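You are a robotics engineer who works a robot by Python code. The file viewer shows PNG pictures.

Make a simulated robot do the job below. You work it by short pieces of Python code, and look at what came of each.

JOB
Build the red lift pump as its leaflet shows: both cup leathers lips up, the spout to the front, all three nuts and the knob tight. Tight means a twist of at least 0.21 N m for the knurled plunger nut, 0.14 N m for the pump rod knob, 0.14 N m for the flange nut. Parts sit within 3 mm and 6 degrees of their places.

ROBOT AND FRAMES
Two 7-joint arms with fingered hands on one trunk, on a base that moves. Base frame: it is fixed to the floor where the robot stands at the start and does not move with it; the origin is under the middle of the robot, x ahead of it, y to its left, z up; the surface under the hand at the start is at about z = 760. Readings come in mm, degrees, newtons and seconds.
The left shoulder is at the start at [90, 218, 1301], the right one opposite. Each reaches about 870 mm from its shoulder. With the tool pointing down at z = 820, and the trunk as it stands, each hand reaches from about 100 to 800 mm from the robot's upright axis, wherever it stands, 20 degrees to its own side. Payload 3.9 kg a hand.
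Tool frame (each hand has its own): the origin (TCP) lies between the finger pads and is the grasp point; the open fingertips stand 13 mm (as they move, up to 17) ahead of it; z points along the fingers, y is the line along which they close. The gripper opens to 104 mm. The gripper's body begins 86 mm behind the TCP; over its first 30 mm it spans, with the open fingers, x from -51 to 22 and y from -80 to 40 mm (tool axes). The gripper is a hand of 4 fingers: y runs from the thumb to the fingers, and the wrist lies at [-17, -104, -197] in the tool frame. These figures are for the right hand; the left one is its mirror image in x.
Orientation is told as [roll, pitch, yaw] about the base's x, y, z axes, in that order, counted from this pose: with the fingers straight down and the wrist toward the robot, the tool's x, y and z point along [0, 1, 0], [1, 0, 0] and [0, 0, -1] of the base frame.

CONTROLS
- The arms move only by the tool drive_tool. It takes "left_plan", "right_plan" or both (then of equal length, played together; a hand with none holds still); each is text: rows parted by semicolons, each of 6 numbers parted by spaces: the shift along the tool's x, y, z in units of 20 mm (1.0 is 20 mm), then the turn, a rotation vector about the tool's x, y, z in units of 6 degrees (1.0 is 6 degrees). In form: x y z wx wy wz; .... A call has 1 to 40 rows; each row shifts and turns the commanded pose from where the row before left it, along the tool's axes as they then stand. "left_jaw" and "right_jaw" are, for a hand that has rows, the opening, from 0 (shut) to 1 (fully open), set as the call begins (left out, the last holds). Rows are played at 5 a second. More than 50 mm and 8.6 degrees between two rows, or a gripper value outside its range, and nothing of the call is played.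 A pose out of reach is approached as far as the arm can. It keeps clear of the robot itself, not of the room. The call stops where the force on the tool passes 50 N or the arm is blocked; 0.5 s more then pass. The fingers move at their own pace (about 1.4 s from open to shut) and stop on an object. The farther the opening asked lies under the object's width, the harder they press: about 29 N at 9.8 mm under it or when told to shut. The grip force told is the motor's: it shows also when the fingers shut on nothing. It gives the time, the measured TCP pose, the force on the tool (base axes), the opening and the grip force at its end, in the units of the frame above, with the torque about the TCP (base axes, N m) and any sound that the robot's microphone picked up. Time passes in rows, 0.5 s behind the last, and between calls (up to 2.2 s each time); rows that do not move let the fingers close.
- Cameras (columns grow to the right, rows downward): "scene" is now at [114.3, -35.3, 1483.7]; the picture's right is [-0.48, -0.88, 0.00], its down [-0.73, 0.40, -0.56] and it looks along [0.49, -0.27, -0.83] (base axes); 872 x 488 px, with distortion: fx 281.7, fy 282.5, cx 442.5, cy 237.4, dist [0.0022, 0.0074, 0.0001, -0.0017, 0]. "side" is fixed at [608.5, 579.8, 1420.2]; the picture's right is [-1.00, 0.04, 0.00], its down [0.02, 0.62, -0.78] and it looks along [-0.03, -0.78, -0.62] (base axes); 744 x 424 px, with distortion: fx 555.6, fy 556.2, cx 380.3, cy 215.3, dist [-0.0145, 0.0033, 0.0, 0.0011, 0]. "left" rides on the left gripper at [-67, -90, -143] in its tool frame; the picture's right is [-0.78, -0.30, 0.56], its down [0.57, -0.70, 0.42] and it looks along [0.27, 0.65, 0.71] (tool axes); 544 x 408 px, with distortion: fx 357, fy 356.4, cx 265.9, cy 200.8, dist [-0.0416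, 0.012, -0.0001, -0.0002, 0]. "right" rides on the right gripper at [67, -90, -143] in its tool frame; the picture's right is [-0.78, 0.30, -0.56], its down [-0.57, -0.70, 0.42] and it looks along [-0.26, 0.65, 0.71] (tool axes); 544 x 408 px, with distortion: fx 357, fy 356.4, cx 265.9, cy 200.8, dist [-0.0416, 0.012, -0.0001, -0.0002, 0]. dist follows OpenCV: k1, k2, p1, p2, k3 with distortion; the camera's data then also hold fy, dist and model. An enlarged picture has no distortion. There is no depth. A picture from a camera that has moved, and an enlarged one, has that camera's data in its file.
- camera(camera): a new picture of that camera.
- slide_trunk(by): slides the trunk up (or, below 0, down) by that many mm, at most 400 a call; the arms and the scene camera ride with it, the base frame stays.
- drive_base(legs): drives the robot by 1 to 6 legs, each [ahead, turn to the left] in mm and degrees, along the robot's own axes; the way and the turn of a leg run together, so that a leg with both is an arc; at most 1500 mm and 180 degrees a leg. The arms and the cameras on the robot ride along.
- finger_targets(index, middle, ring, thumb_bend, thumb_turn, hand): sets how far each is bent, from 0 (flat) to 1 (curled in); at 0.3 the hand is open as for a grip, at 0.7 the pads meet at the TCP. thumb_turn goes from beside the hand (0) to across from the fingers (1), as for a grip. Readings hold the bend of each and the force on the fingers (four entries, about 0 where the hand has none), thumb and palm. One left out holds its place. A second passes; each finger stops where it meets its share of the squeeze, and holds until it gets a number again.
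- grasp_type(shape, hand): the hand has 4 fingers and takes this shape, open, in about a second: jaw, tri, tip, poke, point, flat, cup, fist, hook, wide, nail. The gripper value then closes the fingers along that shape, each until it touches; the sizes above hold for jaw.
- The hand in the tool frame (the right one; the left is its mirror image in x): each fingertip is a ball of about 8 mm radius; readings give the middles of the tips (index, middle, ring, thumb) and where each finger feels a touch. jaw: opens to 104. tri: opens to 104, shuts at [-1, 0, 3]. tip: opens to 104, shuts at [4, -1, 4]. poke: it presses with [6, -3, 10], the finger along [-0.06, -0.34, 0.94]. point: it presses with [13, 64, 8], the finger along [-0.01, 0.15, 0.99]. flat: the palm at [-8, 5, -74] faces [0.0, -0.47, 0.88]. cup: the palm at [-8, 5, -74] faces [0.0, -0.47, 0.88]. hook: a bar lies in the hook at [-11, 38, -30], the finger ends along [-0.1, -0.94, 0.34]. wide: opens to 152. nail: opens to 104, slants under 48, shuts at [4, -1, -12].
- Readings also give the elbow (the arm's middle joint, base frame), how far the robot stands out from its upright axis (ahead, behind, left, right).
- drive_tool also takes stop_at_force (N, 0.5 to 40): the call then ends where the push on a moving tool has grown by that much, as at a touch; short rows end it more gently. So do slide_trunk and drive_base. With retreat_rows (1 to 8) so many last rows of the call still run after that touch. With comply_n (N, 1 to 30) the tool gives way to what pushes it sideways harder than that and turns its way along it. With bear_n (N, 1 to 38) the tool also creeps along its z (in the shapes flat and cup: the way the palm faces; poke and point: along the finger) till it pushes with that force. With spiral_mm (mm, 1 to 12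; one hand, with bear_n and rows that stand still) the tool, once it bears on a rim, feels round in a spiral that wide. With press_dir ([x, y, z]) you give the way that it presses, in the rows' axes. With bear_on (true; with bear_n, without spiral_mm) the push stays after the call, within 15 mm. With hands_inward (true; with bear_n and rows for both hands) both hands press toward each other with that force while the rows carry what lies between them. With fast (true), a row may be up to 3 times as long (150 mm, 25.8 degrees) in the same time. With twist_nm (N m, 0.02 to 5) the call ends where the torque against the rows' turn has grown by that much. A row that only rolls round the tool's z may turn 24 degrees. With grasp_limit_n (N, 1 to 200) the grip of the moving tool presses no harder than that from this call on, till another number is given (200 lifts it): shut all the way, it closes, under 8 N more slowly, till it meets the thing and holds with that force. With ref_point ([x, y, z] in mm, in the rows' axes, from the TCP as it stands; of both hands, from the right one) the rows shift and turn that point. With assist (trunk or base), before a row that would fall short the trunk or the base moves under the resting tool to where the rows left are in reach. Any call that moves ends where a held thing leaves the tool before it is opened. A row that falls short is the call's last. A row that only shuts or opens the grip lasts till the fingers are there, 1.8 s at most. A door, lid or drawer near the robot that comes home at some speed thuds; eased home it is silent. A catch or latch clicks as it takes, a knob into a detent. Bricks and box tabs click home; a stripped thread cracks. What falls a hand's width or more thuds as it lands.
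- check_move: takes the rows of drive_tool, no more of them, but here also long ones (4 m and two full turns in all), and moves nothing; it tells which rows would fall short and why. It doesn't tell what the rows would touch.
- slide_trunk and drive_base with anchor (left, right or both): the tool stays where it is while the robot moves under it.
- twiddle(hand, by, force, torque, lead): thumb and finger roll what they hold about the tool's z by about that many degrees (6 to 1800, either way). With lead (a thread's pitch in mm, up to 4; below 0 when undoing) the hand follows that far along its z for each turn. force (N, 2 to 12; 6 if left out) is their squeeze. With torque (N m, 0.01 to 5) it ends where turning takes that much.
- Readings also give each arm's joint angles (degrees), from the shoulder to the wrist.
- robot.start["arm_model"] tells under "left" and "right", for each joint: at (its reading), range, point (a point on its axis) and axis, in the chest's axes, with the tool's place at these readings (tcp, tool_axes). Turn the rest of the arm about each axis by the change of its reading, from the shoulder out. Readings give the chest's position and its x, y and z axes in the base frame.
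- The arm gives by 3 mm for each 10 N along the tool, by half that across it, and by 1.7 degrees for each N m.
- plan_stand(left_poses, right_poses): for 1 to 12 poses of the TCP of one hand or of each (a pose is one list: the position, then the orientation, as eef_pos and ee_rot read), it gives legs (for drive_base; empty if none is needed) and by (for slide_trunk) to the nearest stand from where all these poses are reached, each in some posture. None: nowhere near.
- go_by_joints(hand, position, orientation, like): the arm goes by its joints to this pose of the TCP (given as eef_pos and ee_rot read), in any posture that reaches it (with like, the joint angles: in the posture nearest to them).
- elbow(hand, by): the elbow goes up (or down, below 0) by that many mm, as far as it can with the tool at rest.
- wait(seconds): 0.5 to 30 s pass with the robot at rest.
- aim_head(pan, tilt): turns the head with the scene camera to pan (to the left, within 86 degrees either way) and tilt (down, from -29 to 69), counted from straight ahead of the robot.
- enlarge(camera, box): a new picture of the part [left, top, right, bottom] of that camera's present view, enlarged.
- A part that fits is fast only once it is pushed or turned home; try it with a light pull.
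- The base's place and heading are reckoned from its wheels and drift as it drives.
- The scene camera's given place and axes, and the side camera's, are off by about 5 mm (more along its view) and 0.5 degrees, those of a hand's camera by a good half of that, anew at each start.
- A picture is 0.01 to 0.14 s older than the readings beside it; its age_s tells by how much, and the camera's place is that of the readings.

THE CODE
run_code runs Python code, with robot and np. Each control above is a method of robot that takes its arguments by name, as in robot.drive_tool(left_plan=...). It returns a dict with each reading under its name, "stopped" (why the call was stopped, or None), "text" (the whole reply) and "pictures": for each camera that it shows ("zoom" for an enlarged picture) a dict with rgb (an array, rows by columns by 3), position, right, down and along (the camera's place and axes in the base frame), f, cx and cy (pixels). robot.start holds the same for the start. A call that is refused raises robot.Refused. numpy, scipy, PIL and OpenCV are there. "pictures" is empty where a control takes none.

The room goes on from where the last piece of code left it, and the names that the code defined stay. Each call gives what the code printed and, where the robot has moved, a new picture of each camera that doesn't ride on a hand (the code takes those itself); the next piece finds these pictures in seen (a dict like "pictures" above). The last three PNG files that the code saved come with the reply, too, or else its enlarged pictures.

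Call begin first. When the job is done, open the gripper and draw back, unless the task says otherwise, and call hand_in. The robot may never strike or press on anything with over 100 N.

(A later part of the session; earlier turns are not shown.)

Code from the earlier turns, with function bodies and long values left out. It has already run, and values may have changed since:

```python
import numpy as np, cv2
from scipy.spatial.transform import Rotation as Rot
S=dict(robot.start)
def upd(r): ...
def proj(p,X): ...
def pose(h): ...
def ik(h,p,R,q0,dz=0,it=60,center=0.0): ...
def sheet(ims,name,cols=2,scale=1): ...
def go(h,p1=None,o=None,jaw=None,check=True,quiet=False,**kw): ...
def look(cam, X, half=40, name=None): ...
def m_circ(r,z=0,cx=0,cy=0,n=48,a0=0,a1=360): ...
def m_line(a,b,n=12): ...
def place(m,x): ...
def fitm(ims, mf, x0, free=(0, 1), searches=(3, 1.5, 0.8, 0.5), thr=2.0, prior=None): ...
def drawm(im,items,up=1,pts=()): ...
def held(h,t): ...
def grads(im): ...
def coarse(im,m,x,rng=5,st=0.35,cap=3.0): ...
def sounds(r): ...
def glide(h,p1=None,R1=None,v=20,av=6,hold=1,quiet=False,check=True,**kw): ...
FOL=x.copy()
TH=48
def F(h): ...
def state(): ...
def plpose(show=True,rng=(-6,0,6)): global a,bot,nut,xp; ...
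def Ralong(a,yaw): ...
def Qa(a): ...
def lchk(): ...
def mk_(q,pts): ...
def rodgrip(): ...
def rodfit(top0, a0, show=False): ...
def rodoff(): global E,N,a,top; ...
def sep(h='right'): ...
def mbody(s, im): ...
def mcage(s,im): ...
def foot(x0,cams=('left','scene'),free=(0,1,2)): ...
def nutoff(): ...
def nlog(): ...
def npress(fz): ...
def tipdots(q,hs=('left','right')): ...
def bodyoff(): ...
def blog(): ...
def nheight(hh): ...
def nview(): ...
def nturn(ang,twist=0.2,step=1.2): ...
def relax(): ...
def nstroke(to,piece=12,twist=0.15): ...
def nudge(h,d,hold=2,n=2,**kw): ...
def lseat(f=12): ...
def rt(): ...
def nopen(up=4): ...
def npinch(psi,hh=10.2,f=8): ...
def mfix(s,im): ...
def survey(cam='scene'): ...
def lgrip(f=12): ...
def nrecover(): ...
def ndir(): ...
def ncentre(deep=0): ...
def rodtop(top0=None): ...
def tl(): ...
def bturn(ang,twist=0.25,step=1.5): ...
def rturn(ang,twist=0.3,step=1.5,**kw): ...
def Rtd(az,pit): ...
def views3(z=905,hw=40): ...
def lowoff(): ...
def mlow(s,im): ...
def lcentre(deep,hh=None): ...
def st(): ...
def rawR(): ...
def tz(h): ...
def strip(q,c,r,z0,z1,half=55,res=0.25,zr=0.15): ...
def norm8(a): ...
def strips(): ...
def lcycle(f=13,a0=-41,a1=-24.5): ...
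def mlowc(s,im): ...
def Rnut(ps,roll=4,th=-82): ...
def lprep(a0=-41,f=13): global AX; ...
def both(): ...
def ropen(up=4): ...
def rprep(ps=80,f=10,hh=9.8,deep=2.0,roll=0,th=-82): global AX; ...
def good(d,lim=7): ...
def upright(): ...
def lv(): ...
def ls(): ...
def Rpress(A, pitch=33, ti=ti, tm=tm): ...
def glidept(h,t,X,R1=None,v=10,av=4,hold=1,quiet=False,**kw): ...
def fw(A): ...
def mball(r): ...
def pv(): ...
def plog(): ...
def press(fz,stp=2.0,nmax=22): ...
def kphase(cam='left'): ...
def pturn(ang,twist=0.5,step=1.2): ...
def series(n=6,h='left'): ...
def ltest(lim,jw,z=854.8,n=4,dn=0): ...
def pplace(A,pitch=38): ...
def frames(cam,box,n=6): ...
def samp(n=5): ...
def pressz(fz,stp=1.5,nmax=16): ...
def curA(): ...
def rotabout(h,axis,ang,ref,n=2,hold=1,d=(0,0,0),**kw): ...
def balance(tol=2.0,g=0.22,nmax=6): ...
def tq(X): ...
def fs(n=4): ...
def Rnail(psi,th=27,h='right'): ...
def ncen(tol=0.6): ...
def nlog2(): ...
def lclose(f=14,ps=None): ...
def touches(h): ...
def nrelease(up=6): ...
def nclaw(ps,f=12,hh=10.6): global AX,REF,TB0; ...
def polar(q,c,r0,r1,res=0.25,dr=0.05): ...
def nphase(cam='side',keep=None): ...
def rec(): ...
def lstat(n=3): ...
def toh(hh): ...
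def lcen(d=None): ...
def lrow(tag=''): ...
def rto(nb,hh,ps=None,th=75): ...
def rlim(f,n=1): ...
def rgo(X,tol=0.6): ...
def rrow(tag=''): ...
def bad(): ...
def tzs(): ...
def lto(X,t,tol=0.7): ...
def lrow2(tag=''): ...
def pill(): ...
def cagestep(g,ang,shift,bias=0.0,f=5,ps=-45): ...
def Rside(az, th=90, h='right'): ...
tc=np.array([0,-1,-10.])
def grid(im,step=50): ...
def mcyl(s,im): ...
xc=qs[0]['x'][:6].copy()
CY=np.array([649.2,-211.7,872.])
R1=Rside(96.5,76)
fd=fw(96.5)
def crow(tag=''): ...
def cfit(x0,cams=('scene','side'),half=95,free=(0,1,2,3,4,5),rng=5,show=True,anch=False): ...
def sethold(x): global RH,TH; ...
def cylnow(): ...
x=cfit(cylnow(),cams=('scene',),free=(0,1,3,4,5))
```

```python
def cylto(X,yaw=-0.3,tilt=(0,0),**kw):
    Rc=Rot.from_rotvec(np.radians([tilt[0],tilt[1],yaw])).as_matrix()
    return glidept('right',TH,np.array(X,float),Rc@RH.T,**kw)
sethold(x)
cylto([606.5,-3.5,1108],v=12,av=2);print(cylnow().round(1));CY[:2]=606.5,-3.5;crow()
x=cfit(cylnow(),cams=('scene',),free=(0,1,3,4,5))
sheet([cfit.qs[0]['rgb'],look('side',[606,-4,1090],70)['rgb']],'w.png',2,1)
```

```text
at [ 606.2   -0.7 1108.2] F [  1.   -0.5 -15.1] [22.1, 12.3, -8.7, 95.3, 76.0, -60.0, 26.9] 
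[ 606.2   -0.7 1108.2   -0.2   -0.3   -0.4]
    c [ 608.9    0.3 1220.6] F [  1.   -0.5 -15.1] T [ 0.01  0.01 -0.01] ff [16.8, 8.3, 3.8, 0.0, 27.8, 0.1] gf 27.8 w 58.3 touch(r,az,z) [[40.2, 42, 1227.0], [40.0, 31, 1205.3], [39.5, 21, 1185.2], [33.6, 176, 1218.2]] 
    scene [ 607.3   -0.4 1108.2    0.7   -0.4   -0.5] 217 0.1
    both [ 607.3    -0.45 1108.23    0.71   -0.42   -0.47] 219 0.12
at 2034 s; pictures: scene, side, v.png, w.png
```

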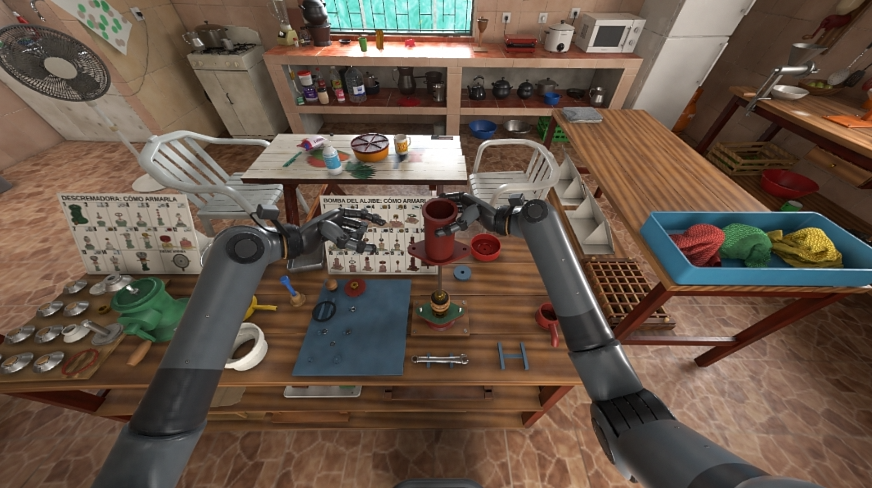

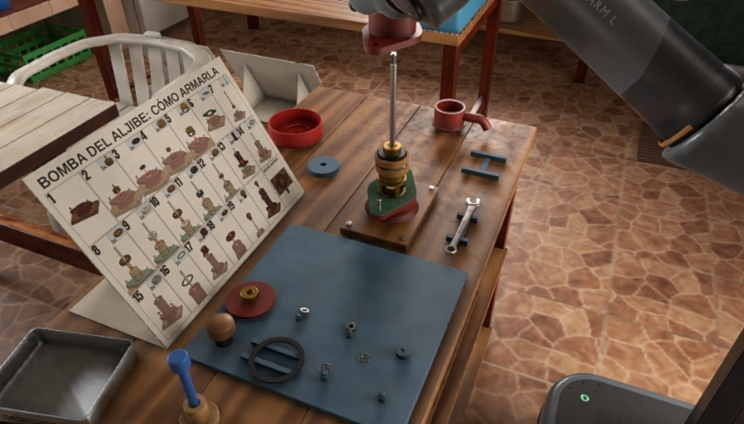

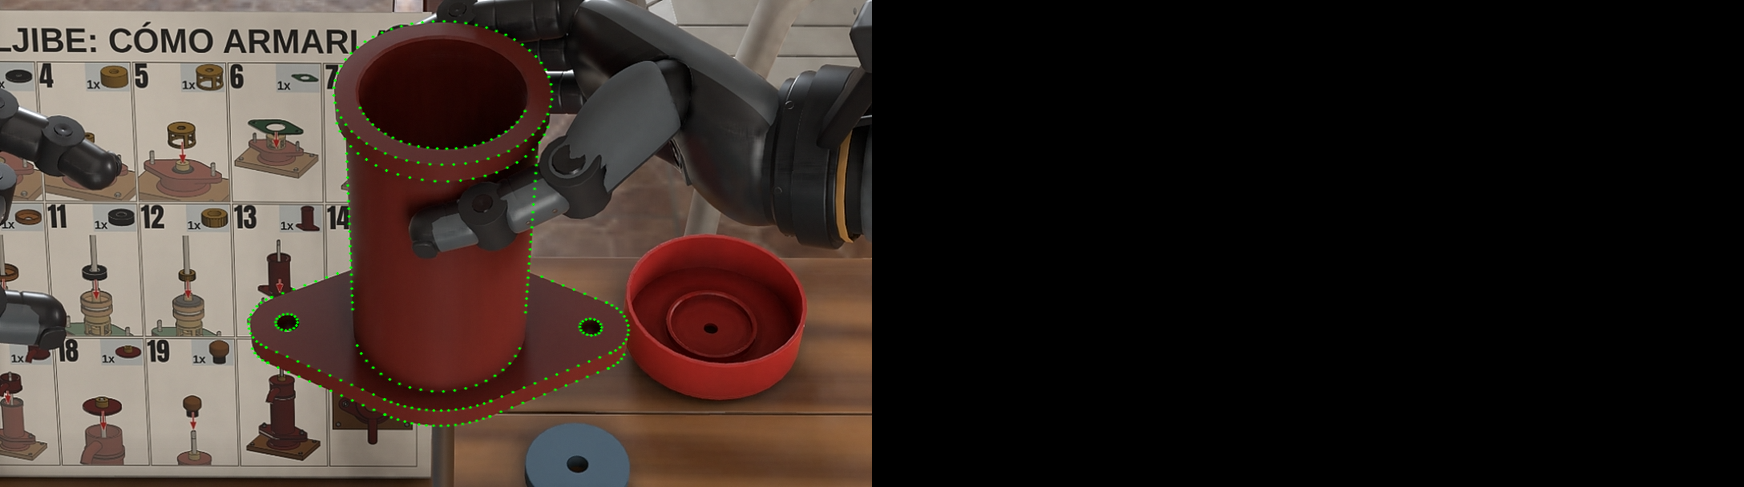

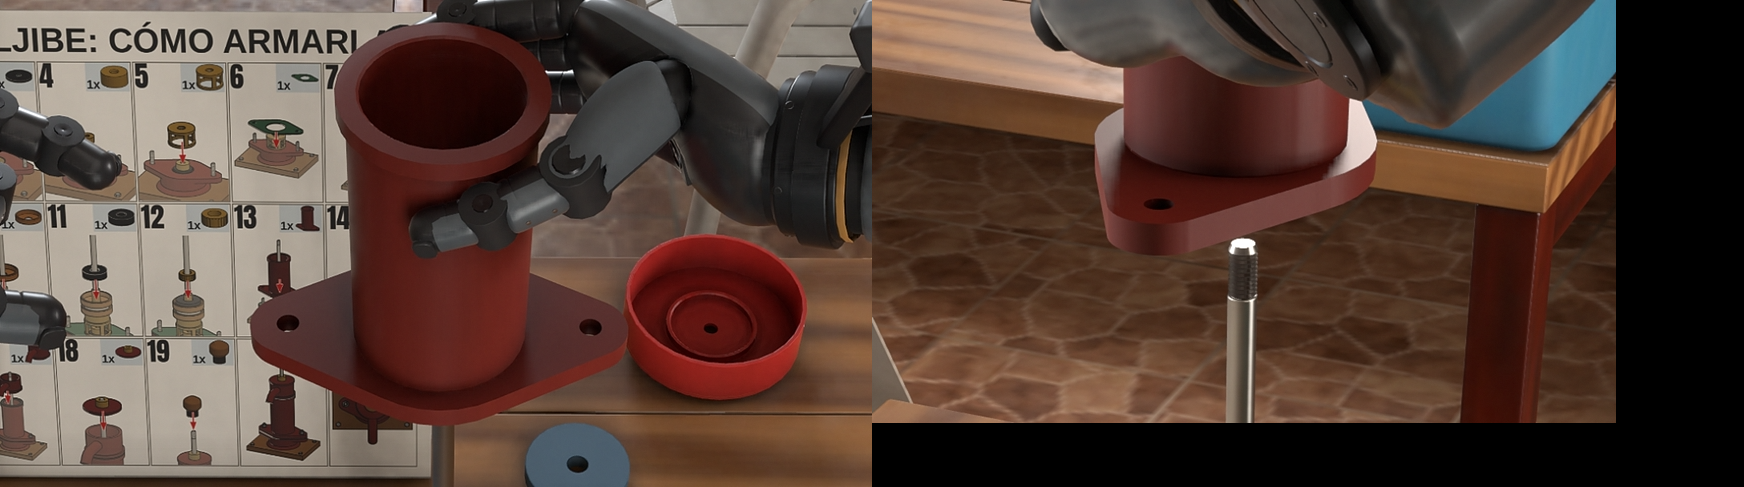

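```python
cylto([606.5,-3.5,1106],v=4,av=2,quiet=True)
r=upd(robot.slide_trunk(by=-178,stop_at_force=4));sounds(r);crow('trunk');print(cylnow().round(1),S['chest position'])
Rl=Rside(-75,88,'left');pl=np.array([520,135,868.])
q,e,m,pts=ik('left',pl,Rl,S['left_joint angles']);print(q.round(),e,m,pts[3].round(),pts[5].round(),(pl+Rl@[-67,-90,-143]).round())
x=cfit(cylnow(),cams=('scene',),free=(0,1,3,4,5))
```

```text
trunk c [ 610.    -3.6 1039. ] F [ -0.2  -0.5 -14.5] T [ 0.04  0.   -0.01] ff [16.9, 8.5, 3.8, 0.1, 27.9, 0.1] gf 28.0 w 57.9 touch(r,az,z) [[38.3, 36, 1045.6], [37.8, 26, 1023.9], [40.1, 15, 1003.9], [32.1, -178, 1037.3]] 
[606.5  -4.6 926.6  -0.2   0.1  -0.4] [2.2, -1.0, 1265.7]
[-12.   9.   2.  96. 104. -43.  -8.] 0.00019661438714684378 32.40324465525956 [ 39. 271. 981.] [368. 298. 858.] [397. 247. 940.]
    scene [607.5  -3.4 926.6   0.8   0.3  -0.8] 241 0.11
    both [607.46  -3.41 926.64   0.78   0.28  -0.76] 241 0.11
at 2048 s; pictures: scene, side, v.png
```

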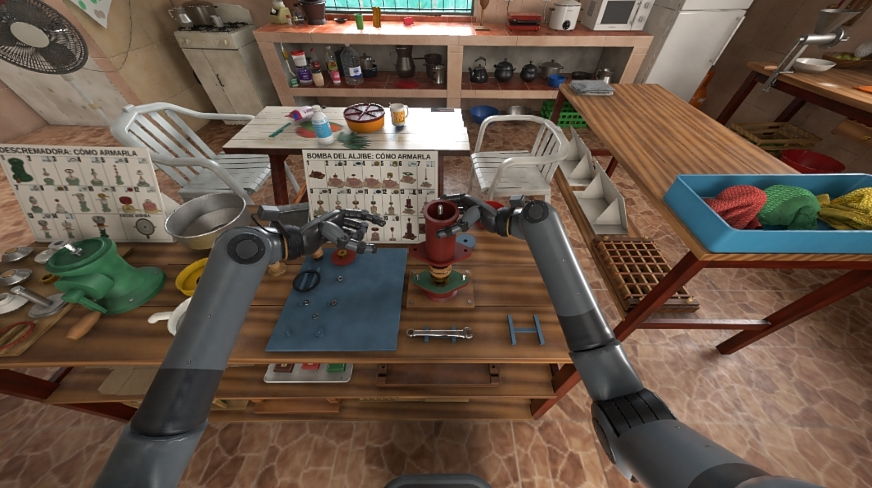

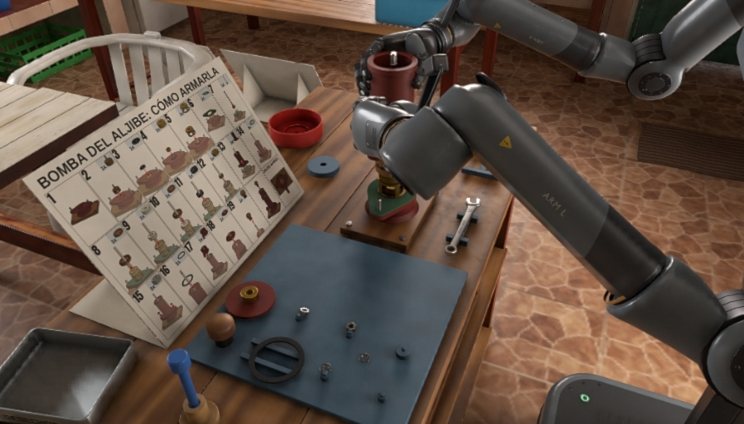

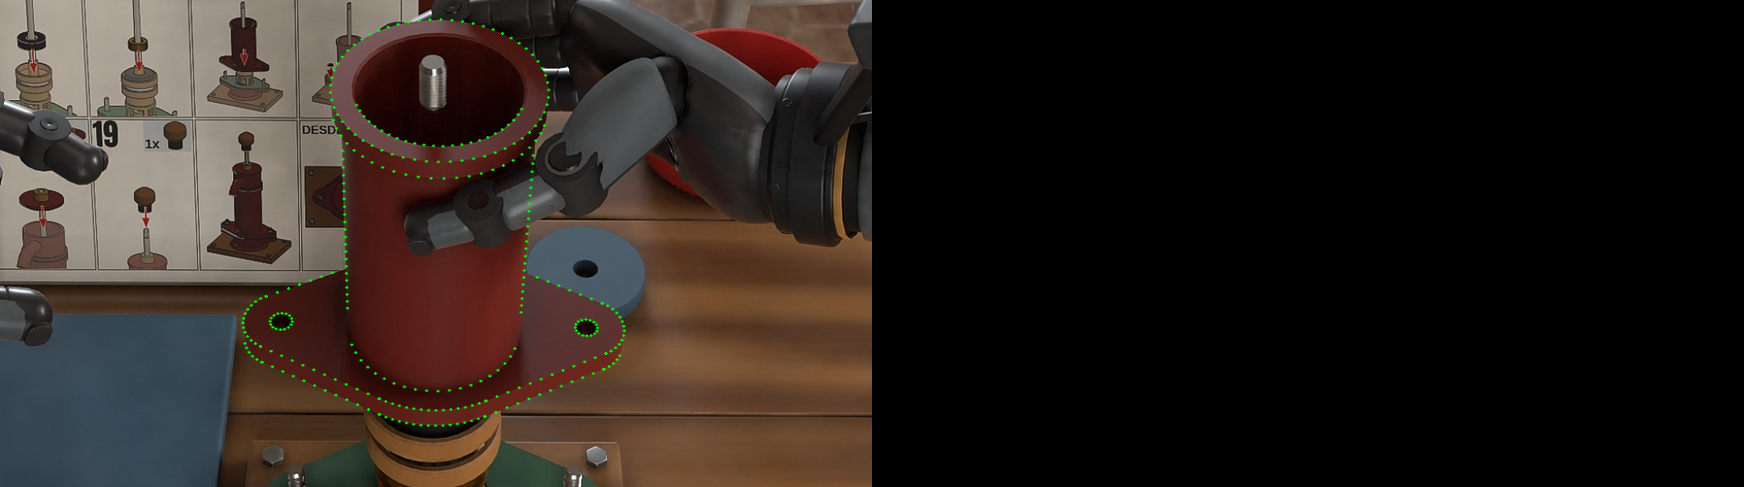

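```python
glide('left',[520,150,960],Rl,v=20,quiet=True);glide('left',pl+[0,5,0],Rl,v=12,stop_at_force=6);print(S['left_joint angles'])
PLG=np.array([606.7,-3.4,845.5])
def mcups(s,im):
    v=im['position']-FOL[:3];an=np.degrees(np.arctan2(v[1],v[0]));o=[m_circ(30.3,37.5,n=24,a0=an-70,a1=an+70),m_circ(30.3,18.3,n=24,a0=an-70,a1=an+70),m_circ(23.8,0,n=20,a0=an-50,a1=an+50)]
    b=np.arccos(30.4/np.hypot(v[0],v[1]))
    for a_ in(np.radians(an)+b,np.radians(an)-b):
        for z0,z1 in((20,29),(39,47)): o.append(m_line([30.4*np.cos(a_),30.4*np.sin(a_),z0],[30.4*np.cos(a_),30.4*np.sin(a_),z1],7))
    return np.vstack(o)
def relfit(x0,ref,xr,cams=('scene','side','left'),half=125,dzc=25,rng=4,frng=3):
    x0=np.array(x0,float);mcyl.at=x0.copy();qs=[];ims=[]
    for c in cams:
        q=look(c,x0[:3]+[0,0,dzc],half);q=dict(q)
        a,n,m=fitm([q],ref,coarse(q,ref,xr,frng+2,0.3),free=(0,1,2),searches=(1.2,.7,.4),prior=np.array([0,0,0.7]));d=np.array(xr[:3])-a[:3];q['position']=q['position']+d
        x,n2,m2=fitm([q],mcyl,coarse(q,mcyl,x0,rng,0.4),free=(0,1,3,4,5),searches=(2,1,.5));q['x']=x;qs.append(q);print('   ',c,'ref',d.round(1),n,m,'| cyl',x.round(1),n2,m2)
    xs=np.median([q['x'] for q in qs],0);mcyl.at=xs.copy()
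    x,n,m=fitm(qs,mcyl,xs,free=(0,1,2,3,4,5),searches=(2.5,1.5,1,.6));print('    all',x.round(2),n,m,' off',(x[:2]-np.array(xr[:2])).round(2))
    sheet([drawm(q,[(mcyl,x),(ref,xr)]) for q in qs],'v.png',2,1);relfit.qs=qs;return x
x=relfit(cylnow(),mcups,PLG)
```

```text
left p [520.5 139.6 868.9] rpy [-88.2   0.2  14.9] F [-0.2  0.5 -0.1] T [0.01 0.   0.02] w 58.4 gf 0.1 ff [0.0, 0.1, 0.0, 0.0, 0.0, 0.1] stop: None
[-11.6, 12.2, 0.6, 95.6, 106.5, -41.0, -7.7]
    scene ref [ 0.9  0.  -0. ] 48 0.16 | cyl [608.6  -3.3 926.6   0.9   0.2  -0.8] 233 0.11
    side ref [1.  0.8 0.1] 49 0.11 | cyl [608.9  -2.  926.6   0.1  -0.1  -1.3] 124 0.2
    left ref [-4.4  5.6  1. ] 31 0.32 | cyl [611.1  -9.4 926.6   1.3   0.1   8.7] 83 0.18
    all [609.69  -3.52 925.06   0.78   0.33  -0.7 ] 359 0.18  off [ 2.99 -0.12]
at 2055 s; pictures: scene, side, v.png
```

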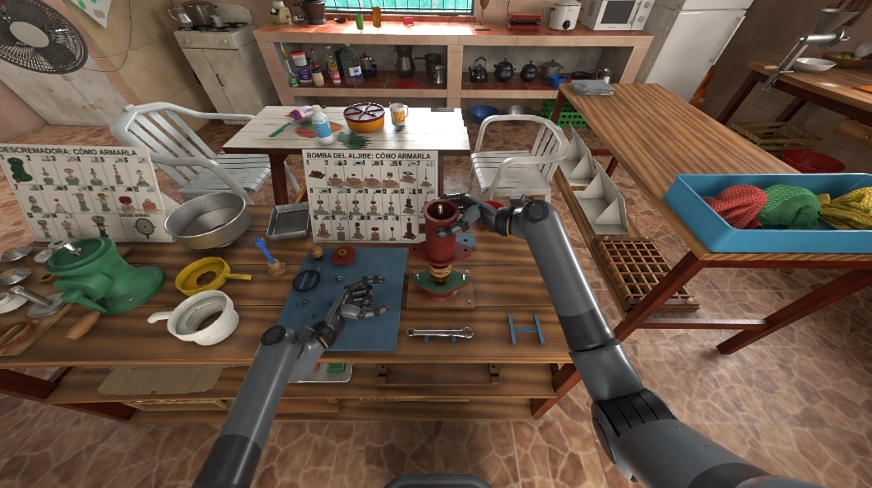

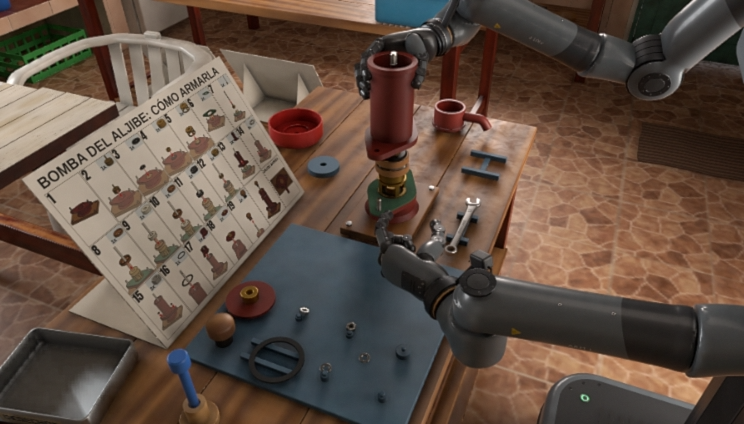

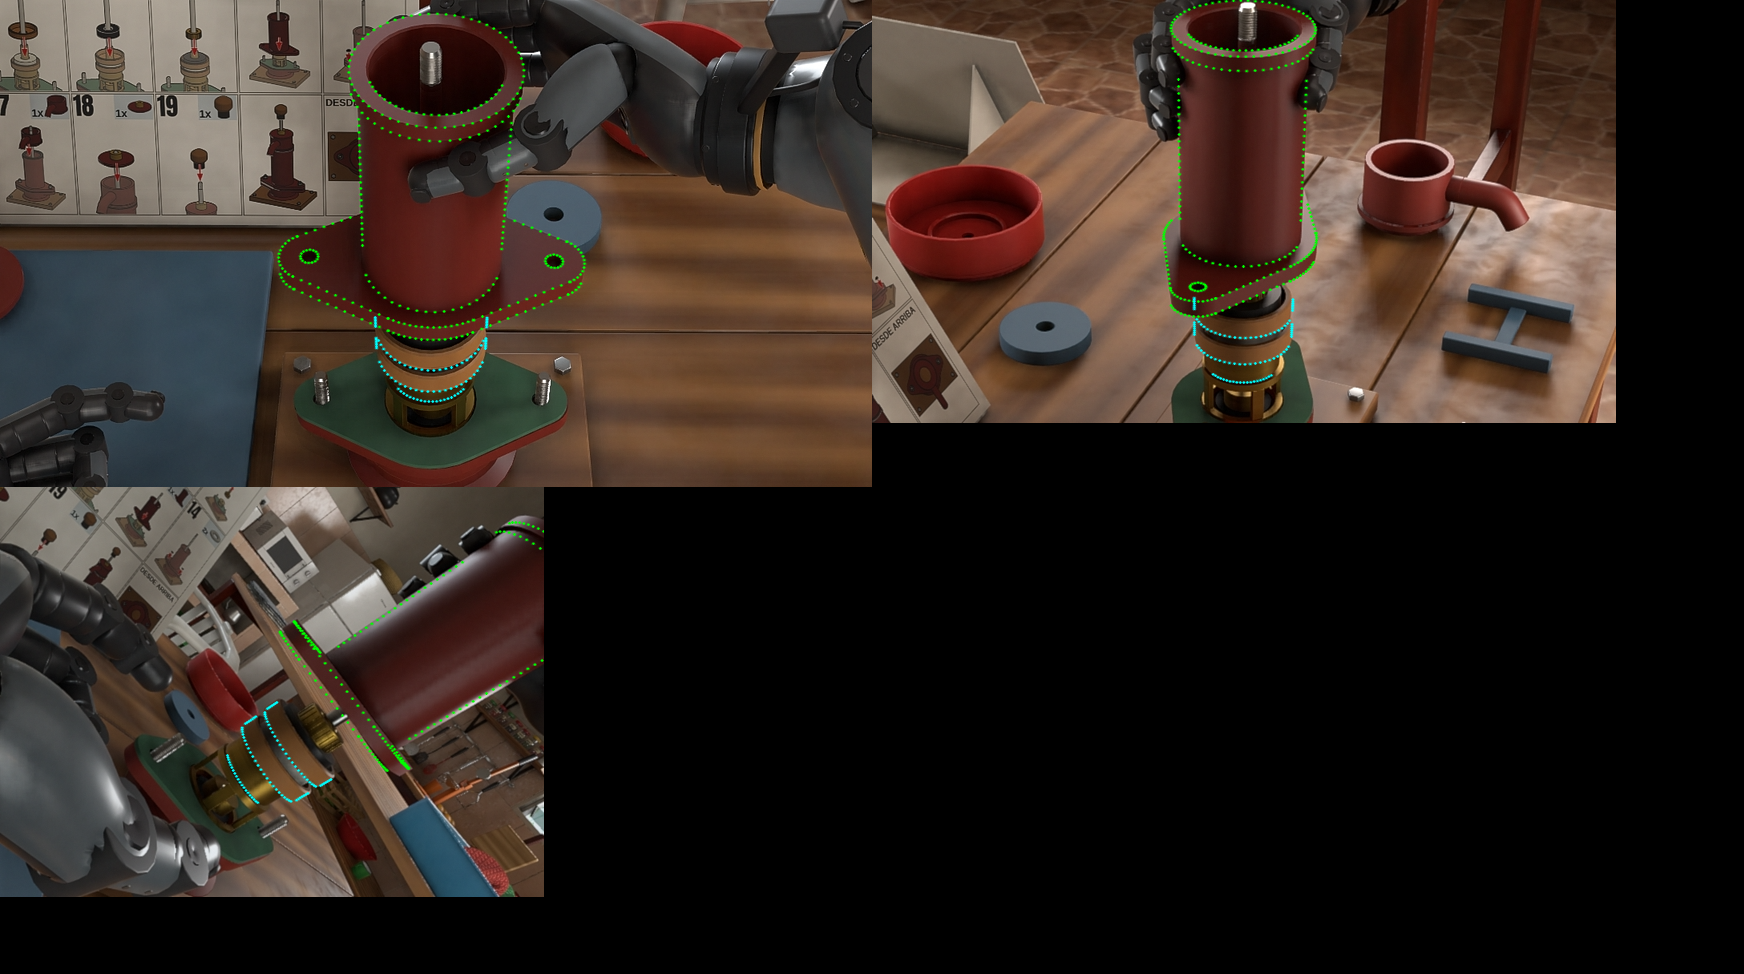

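```python
def coarse2(im,m,x,rng=5,st=0.3,cap=3.0):
    x=np.r_[np.array(x,float),np.zeros(max(0,6-len(x)))]
    if callable(m): m=m(x[6:],im)
    v=x[:3]-im['position'];v/=np.linalg.norm(v);e1=np.cross(v,[0,0,1]);e1/=np.linalg.norm(e1);e2=np.cross(e1,v)
    X,T=place(m,x);uv=proj(im,X);tg=proj(im,X+0.01*T)-uv;tg/=np.linalg.norm(tg,axis=1)[:,None]+1e-12;nr=np.c_[tg[:,1],-tg[:,0]]
    Jx=proj(im,X+e1)-uv;Jy=proj(im,X+e2)-uv
    a=np.arange(-rng,rng+1e-6,st);gx,gy=[g.ravel() for g in np.meshgrid(a,a)]
    U=(uv[None]+gx[:,None,None]*Jx[None]+gy[:,None,None]*Jy[None]).astype(np.float32)
    Gx,Gy=[cv2.remap(g,U[...,0],U[...,1],cv2.INTER_LINEAR) for g in grads(im)]
    gn=np.linalg.norm(Gx*nr[None,:,0,None]+Gy*nr[None,:,1,None],axis=2);gt=np.linalg.norm(Gx*tg[None,:,0,None]+Gy*tg[None,:,1,None],axis=2)
    k=np.argmax(np.clip(gn-2*gt,0,cap).sum(1));x[:3]+=gx[k]*e1+gy[k]*e2;return x
def anch2(q,ref,xr,rng=5):
    xr=np.array(xr,float);a=coarse2(q,ref,xr,rng);a,n,m=fitm([q],ref,a,free=(0,1,2),searches=(1.2,.7,.4),prior=np.array([1,1,1.])*0.5)
    v=xr[:3]-q['position'];v/=np.linalg.norm(v);d=xr[:3]-a[:3];d-=v*(d@v);q=dict(q);q['position']=q['position']+d;q['anch']=(d.round(1),n,m);return q
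def relfit(x0,ref,xr,cams=('scene','side','left'),half=110,dzc=35,rng=3,frng=4):
    x0=np.array(x0,float);mcyl.at=x0.copy();qs=[]
    for c in cams:
        q=anch2(look(c,x0[:3]+[0,0,dzc],half),ref,xr,frng)
        x,n2,m2=fitm([q],mcyl,coarse2(q,mcyl,x0,rng,0.4),free=(0,1,2,3,4,5),searches=(2,1,.5),prior=np.array([.3,.3,.3,.3,.3,.3]));q['x']=x;qs.append(q);print('   ',c,'ref',q['anch'],'| cyl',x.round(1),n2,m2)
    xs=np.median([q['x'] for q in qs],0);mcyl.at=xs.copy()
    x,n,m=fitm(qs,mcyl,xs,free=(0,1,2,3,4,5),searches=(2.5,1.5,1,.6));print('    all',x.round(2),n,m,' off',(x[:2]-np.array(xr[:2])).round(2))
    sheet([drawm(q,[(mcyl,x),(ref,xr)]) for q in qs],'v.png',2,1);relfit.qs=qs;return x
x=relfit(x,mcups,PLG);sethold(x)
cylto([PLG[0],PLG[1],912],v=3,av=1,stop_at_force=3);print(cylnow().round(1))
x=relfit(cylnow(),mcups,PLG)
```

```text
scene ref (array([ 0.2, -0.5,  0.2]), 48, 0.16) | cyl [608.9  -4.  925.4   0.8   0.3  -0.7] 262 0.09
    side ref (array([ 1.1,  0.5, -0.1]), 46, 0.13) | cyl [610.3  -6.3 923.7   0.6   0.2  -0.7] 173 0.11
    left ref (array([ 0.2,  0.5, -0.9]), 36, 0.24) | cyl [608.3  -3.4 925.6   0.8   0.3   1.9] 103 0.13
    all [609.05  -3.91 925.26   0.81   0.32  -0.72] 394 0.17  off [ 2.35 -0.51]
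  at [607.8  -4.  911.8] F [ -0.2  -0.4 -15.6] [21.6, 12.4, -9.1, 93.7, 76.8, -59.9, 24.4] 
[607.8  -4.  911.8   0.1  -0.1  -0.2]
    scene ref (array([ 0.2, -0.6,  0.1]), 48, 0.11) | cyl [607.   -3.9 911.7   0.2  -0.1  -0.2] 263 0.07
    side ref (array([ 1.1,  0.5, -0.1]), 46, 0.16) | cyl [608.3  -5.9 910.2  -0.1  -0.2  -0.2] 184 0.12
    left ref (array([-0.3, -0.3,  0. ]), 37, 0.23) | cyl [606.4  -4.4 912.7   0.1  -0.3  -0.7] 124 0.12
    all [607.64  -3.96 910.94   0.18  -0.03  -0.26] 385 0.17  off [ 0.94 -0.56]
at 2057 s; pictures: scene, side, v.png
```

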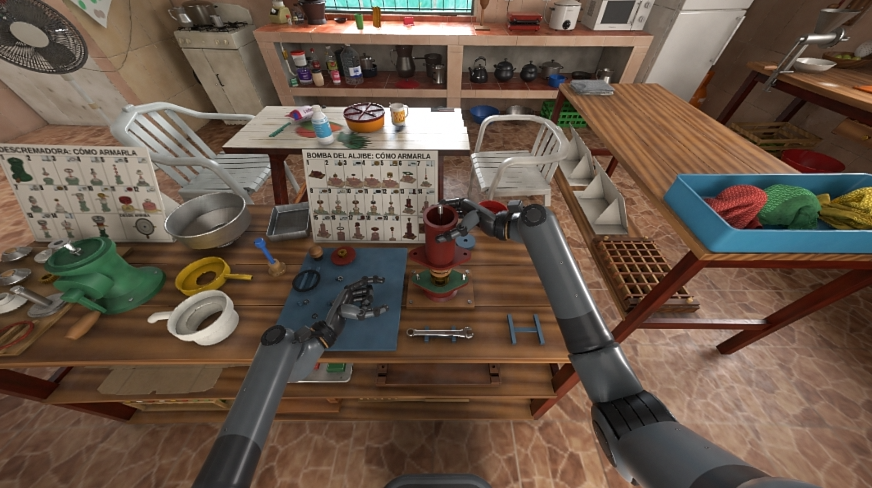

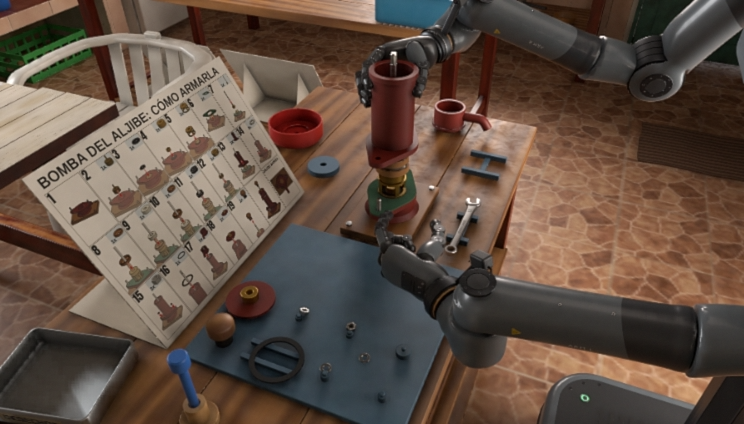

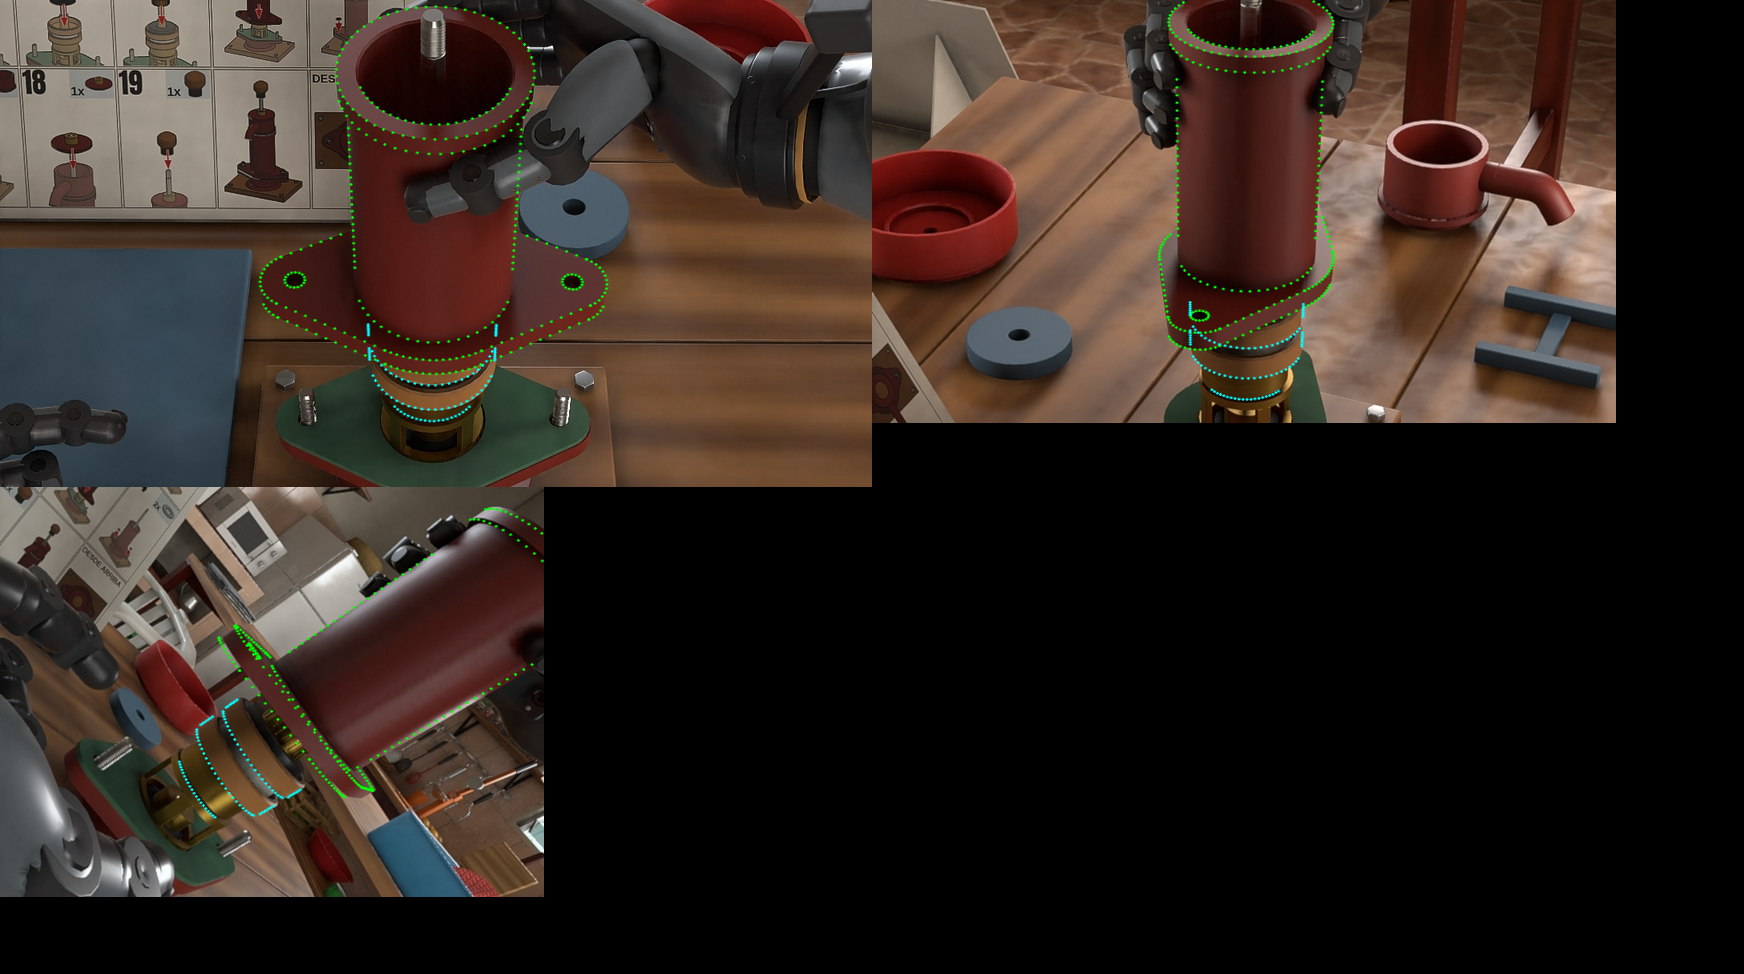

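```python
sethold(x)
nudge('right',[-0.9,0.55,0],n=2,hold=1)
r=upd(robot.slide_trunk(by=-10,stop_at_force=3,anchor='left'));sounds(r);crow('trunk');print(cylnow().round(1),pose('left')[0].round(1))
x=relfit(cylnow(),mcups,PLG)
```

```text
trunk c [ 605.2   -1.7 1015.7] F [  0.4   0.7 -15.5] T [ 0.03 -0.01 -0.04] ff [16.9, 8.1, 4.0, 0.0, 28.0, 0.1] gf 27.7 w 57.9 touch(r,az,z) [[35.5, 44, 1022.6], [34.7, 32, 1000.7], [35.9, 19, 981.3], [36.3, -180, 1013.4]] 
[605.   -3.3 901.1   0.2  -0.1  -0.3] [520.4 139.7 868.9]
    scene ref (array([ 0.6, -0. ,  0.4]), 29, 0.07) | cyl [605.5  -2.7 903.4   0.3   0.   -0.3] 248 0.08
    side ref (array([ 1.1,  0.5, -0.1]), 44, 0.11) | cyl [606.4  -5.1 901.4   0.   -0.   -0.4] 184 0.12
    left ref (array([ 0.3,  0.6, -0.9]), 37, 0.27) | cyl [605.9  -1.8 902.9   0.3   0.   -0.2] 124 0.16
    all [605.73  -2.63 902.97   0.24   0.08  -0.28] 434 0.17  off [-0.97  0.77]
at 2060 s; pictures: scene, side, v.png
```

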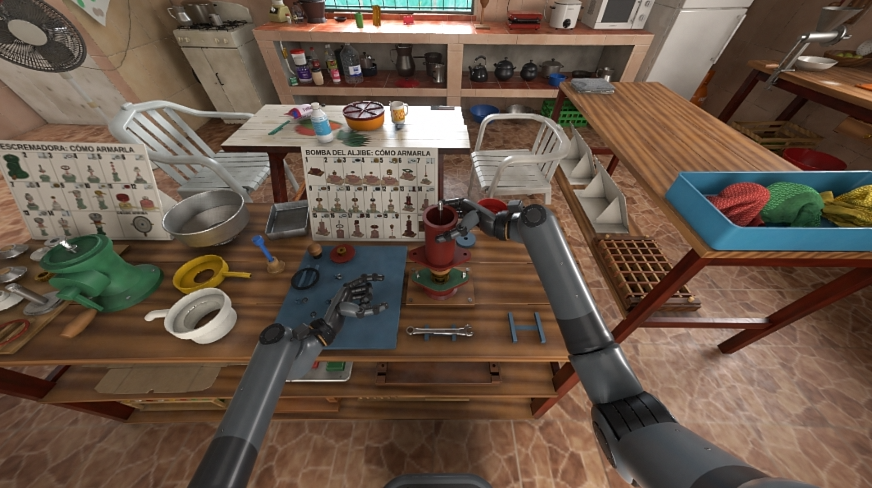

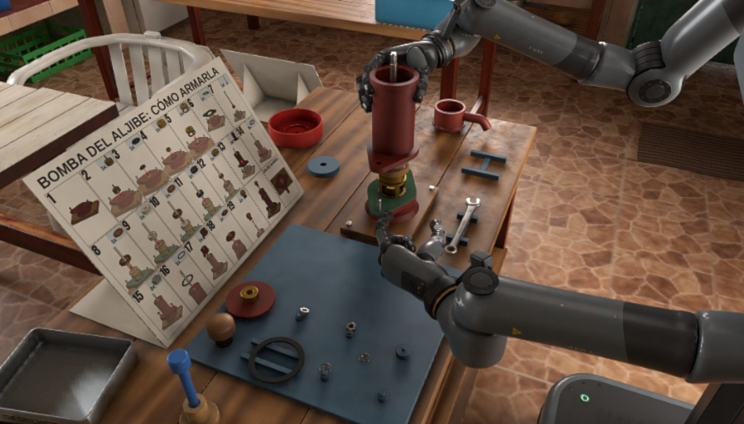

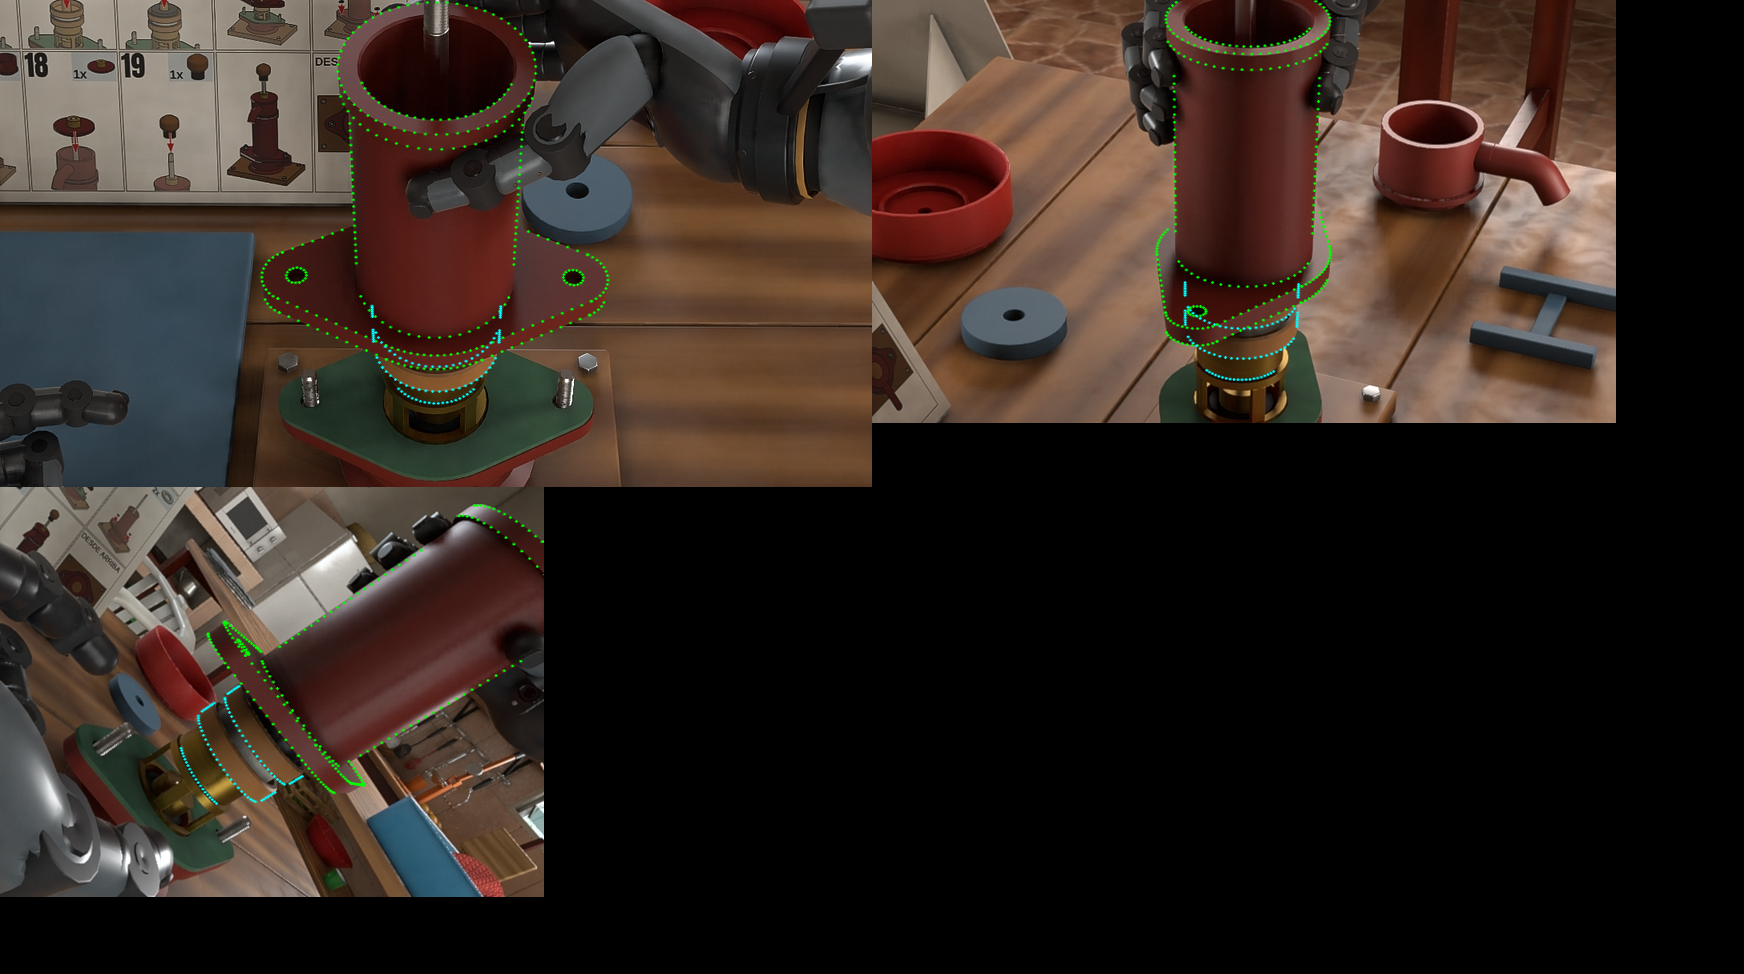

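```python
for k in range(4):
    off=x[:2]-PLG[:2]
    if np.linalg.norm(off)<0.55: break
    sethold(x);nudge('right',np.r_[-off*0.6,-0.8 if x[2]>899 else 0],n=2,hold=1);x=relfit(cylnow(),mcups,PLG)
sethold(x)
r=upd(robot.slide_trunk(by=-(x[2]-888),stop_at_force=4,anchor='left'));sounds(r);crow('trunk');print(cylnow().round(1))
sheet([look('left',[606,-4,885],50)['rgb'],look('scene',[606,-4,885],70)['rgb']],'w.png',2,1)
```

```text
scene ref (array([2.1, 0.5, 1.6]), 31, 0.15) | cyl [607.4  -2.3 902.8   0.3   0.1  -0.3] 256 0.07
    side ref (array([ 1.1,  0.5, -0.1]), 39, 0.14) | cyl [606.9  -5.5 899.6   0.1  -0.   -0.4] 181 0.11
    left ref (array([-0.4, -0.4,  0.1]), 48, 0.14) | cyl [605.6  -3.  902.1   0.4  -0.   -0.5] 126 0.12
    all [607.97  -2.41 902.05   0.28   0.16  -0.21] 295 0.2  off [1.27 0.99]
    scene ref (array([0.5, 0. , 0.4]), 32, 0.08) | cyl [605.6  -3.3 901.3   0.3   0.1  -0.3] 251 0.08
    side ref (array([ 1.1,  0.5, -0.1]), 44, 0.12) | cyl [606.5  -5.7 899.6   0.   -0.   -0.4] 175 0.13
    left ref (array([-0.8, -0.2, -1.1]), 48, 0.15) | cyl [604.8  -3.5 900.6   0.4  -0.1  -0.2] 128 0.12
    all [605.98  -3.42 900.7    0.26   0.12  -0.33] 406 0.19  off [-0.72 -0.02]
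    scene ref (array([0.6, 0. , 0.4]), 32, 0.1) | cyl [605.8  -3.  899.9   0.3   0.1  -0.3] 259 0.08
    side ref (array([ 1.1,  0.5, -0.1]), 38, 0.14) | cyl [606.8  -5.8 897.9   0.1   0.   -0.4] 179 0.12
    left ref (array([-0.3, -0.3,  0.1]), 45, 0.19) | cyl [605.3  -3.2 900.5   0.4   0.1  -0.5] 135 0.11
    all [605.42  -2.89 900.42   0.4    0.03  -0.3 ] 406 0.17  off [-1.28  0.51]
    scene ref (array([ 0.2, -0.7,  0.1]), 29, 0.13) | cyl [605.7  -3.9 898.7   0.5   0.1  -0.3] 259 0.08
    side ref (array([ 1.2,  0.5, -0.1]), 42, 0.17) | cyl [607.2  -5.7 897.2   0.2   0.   -0.4] 174 0.12
    left ref (array([ 0.2,  0.5, -0.9]), 41, 0.2) | cyl [606.2  -2.5 898.5   0.6   0.2  -0.4] 137 0.11
    all [606.06  -3.86 898.45   0.52   0.11  -0.4 ] 409 0.18  off [-0.64 -0.46]
   trunk c [ 606.1   -1.9 1006.2] F [ -0.5  -1.1 -15.2] T [-0.01  0.11 -0.01] ff [18.9, 8.9, 4.1, 0.0, 29.7, 0.1] gf 27.9 w 51.2 touch(r,az,z) [[40.8, 7, 1022.3], [35.6, 33, 991.4], [37.5, 19, 971.3], [33.4, -173, 1005.5]] the force on the tool changed by as much as was asked; the c
[605.   -4.6 892.6   0.4   0.3  -0.4]
at 2066 s; pictures: scene, side, v.png, w.png
```

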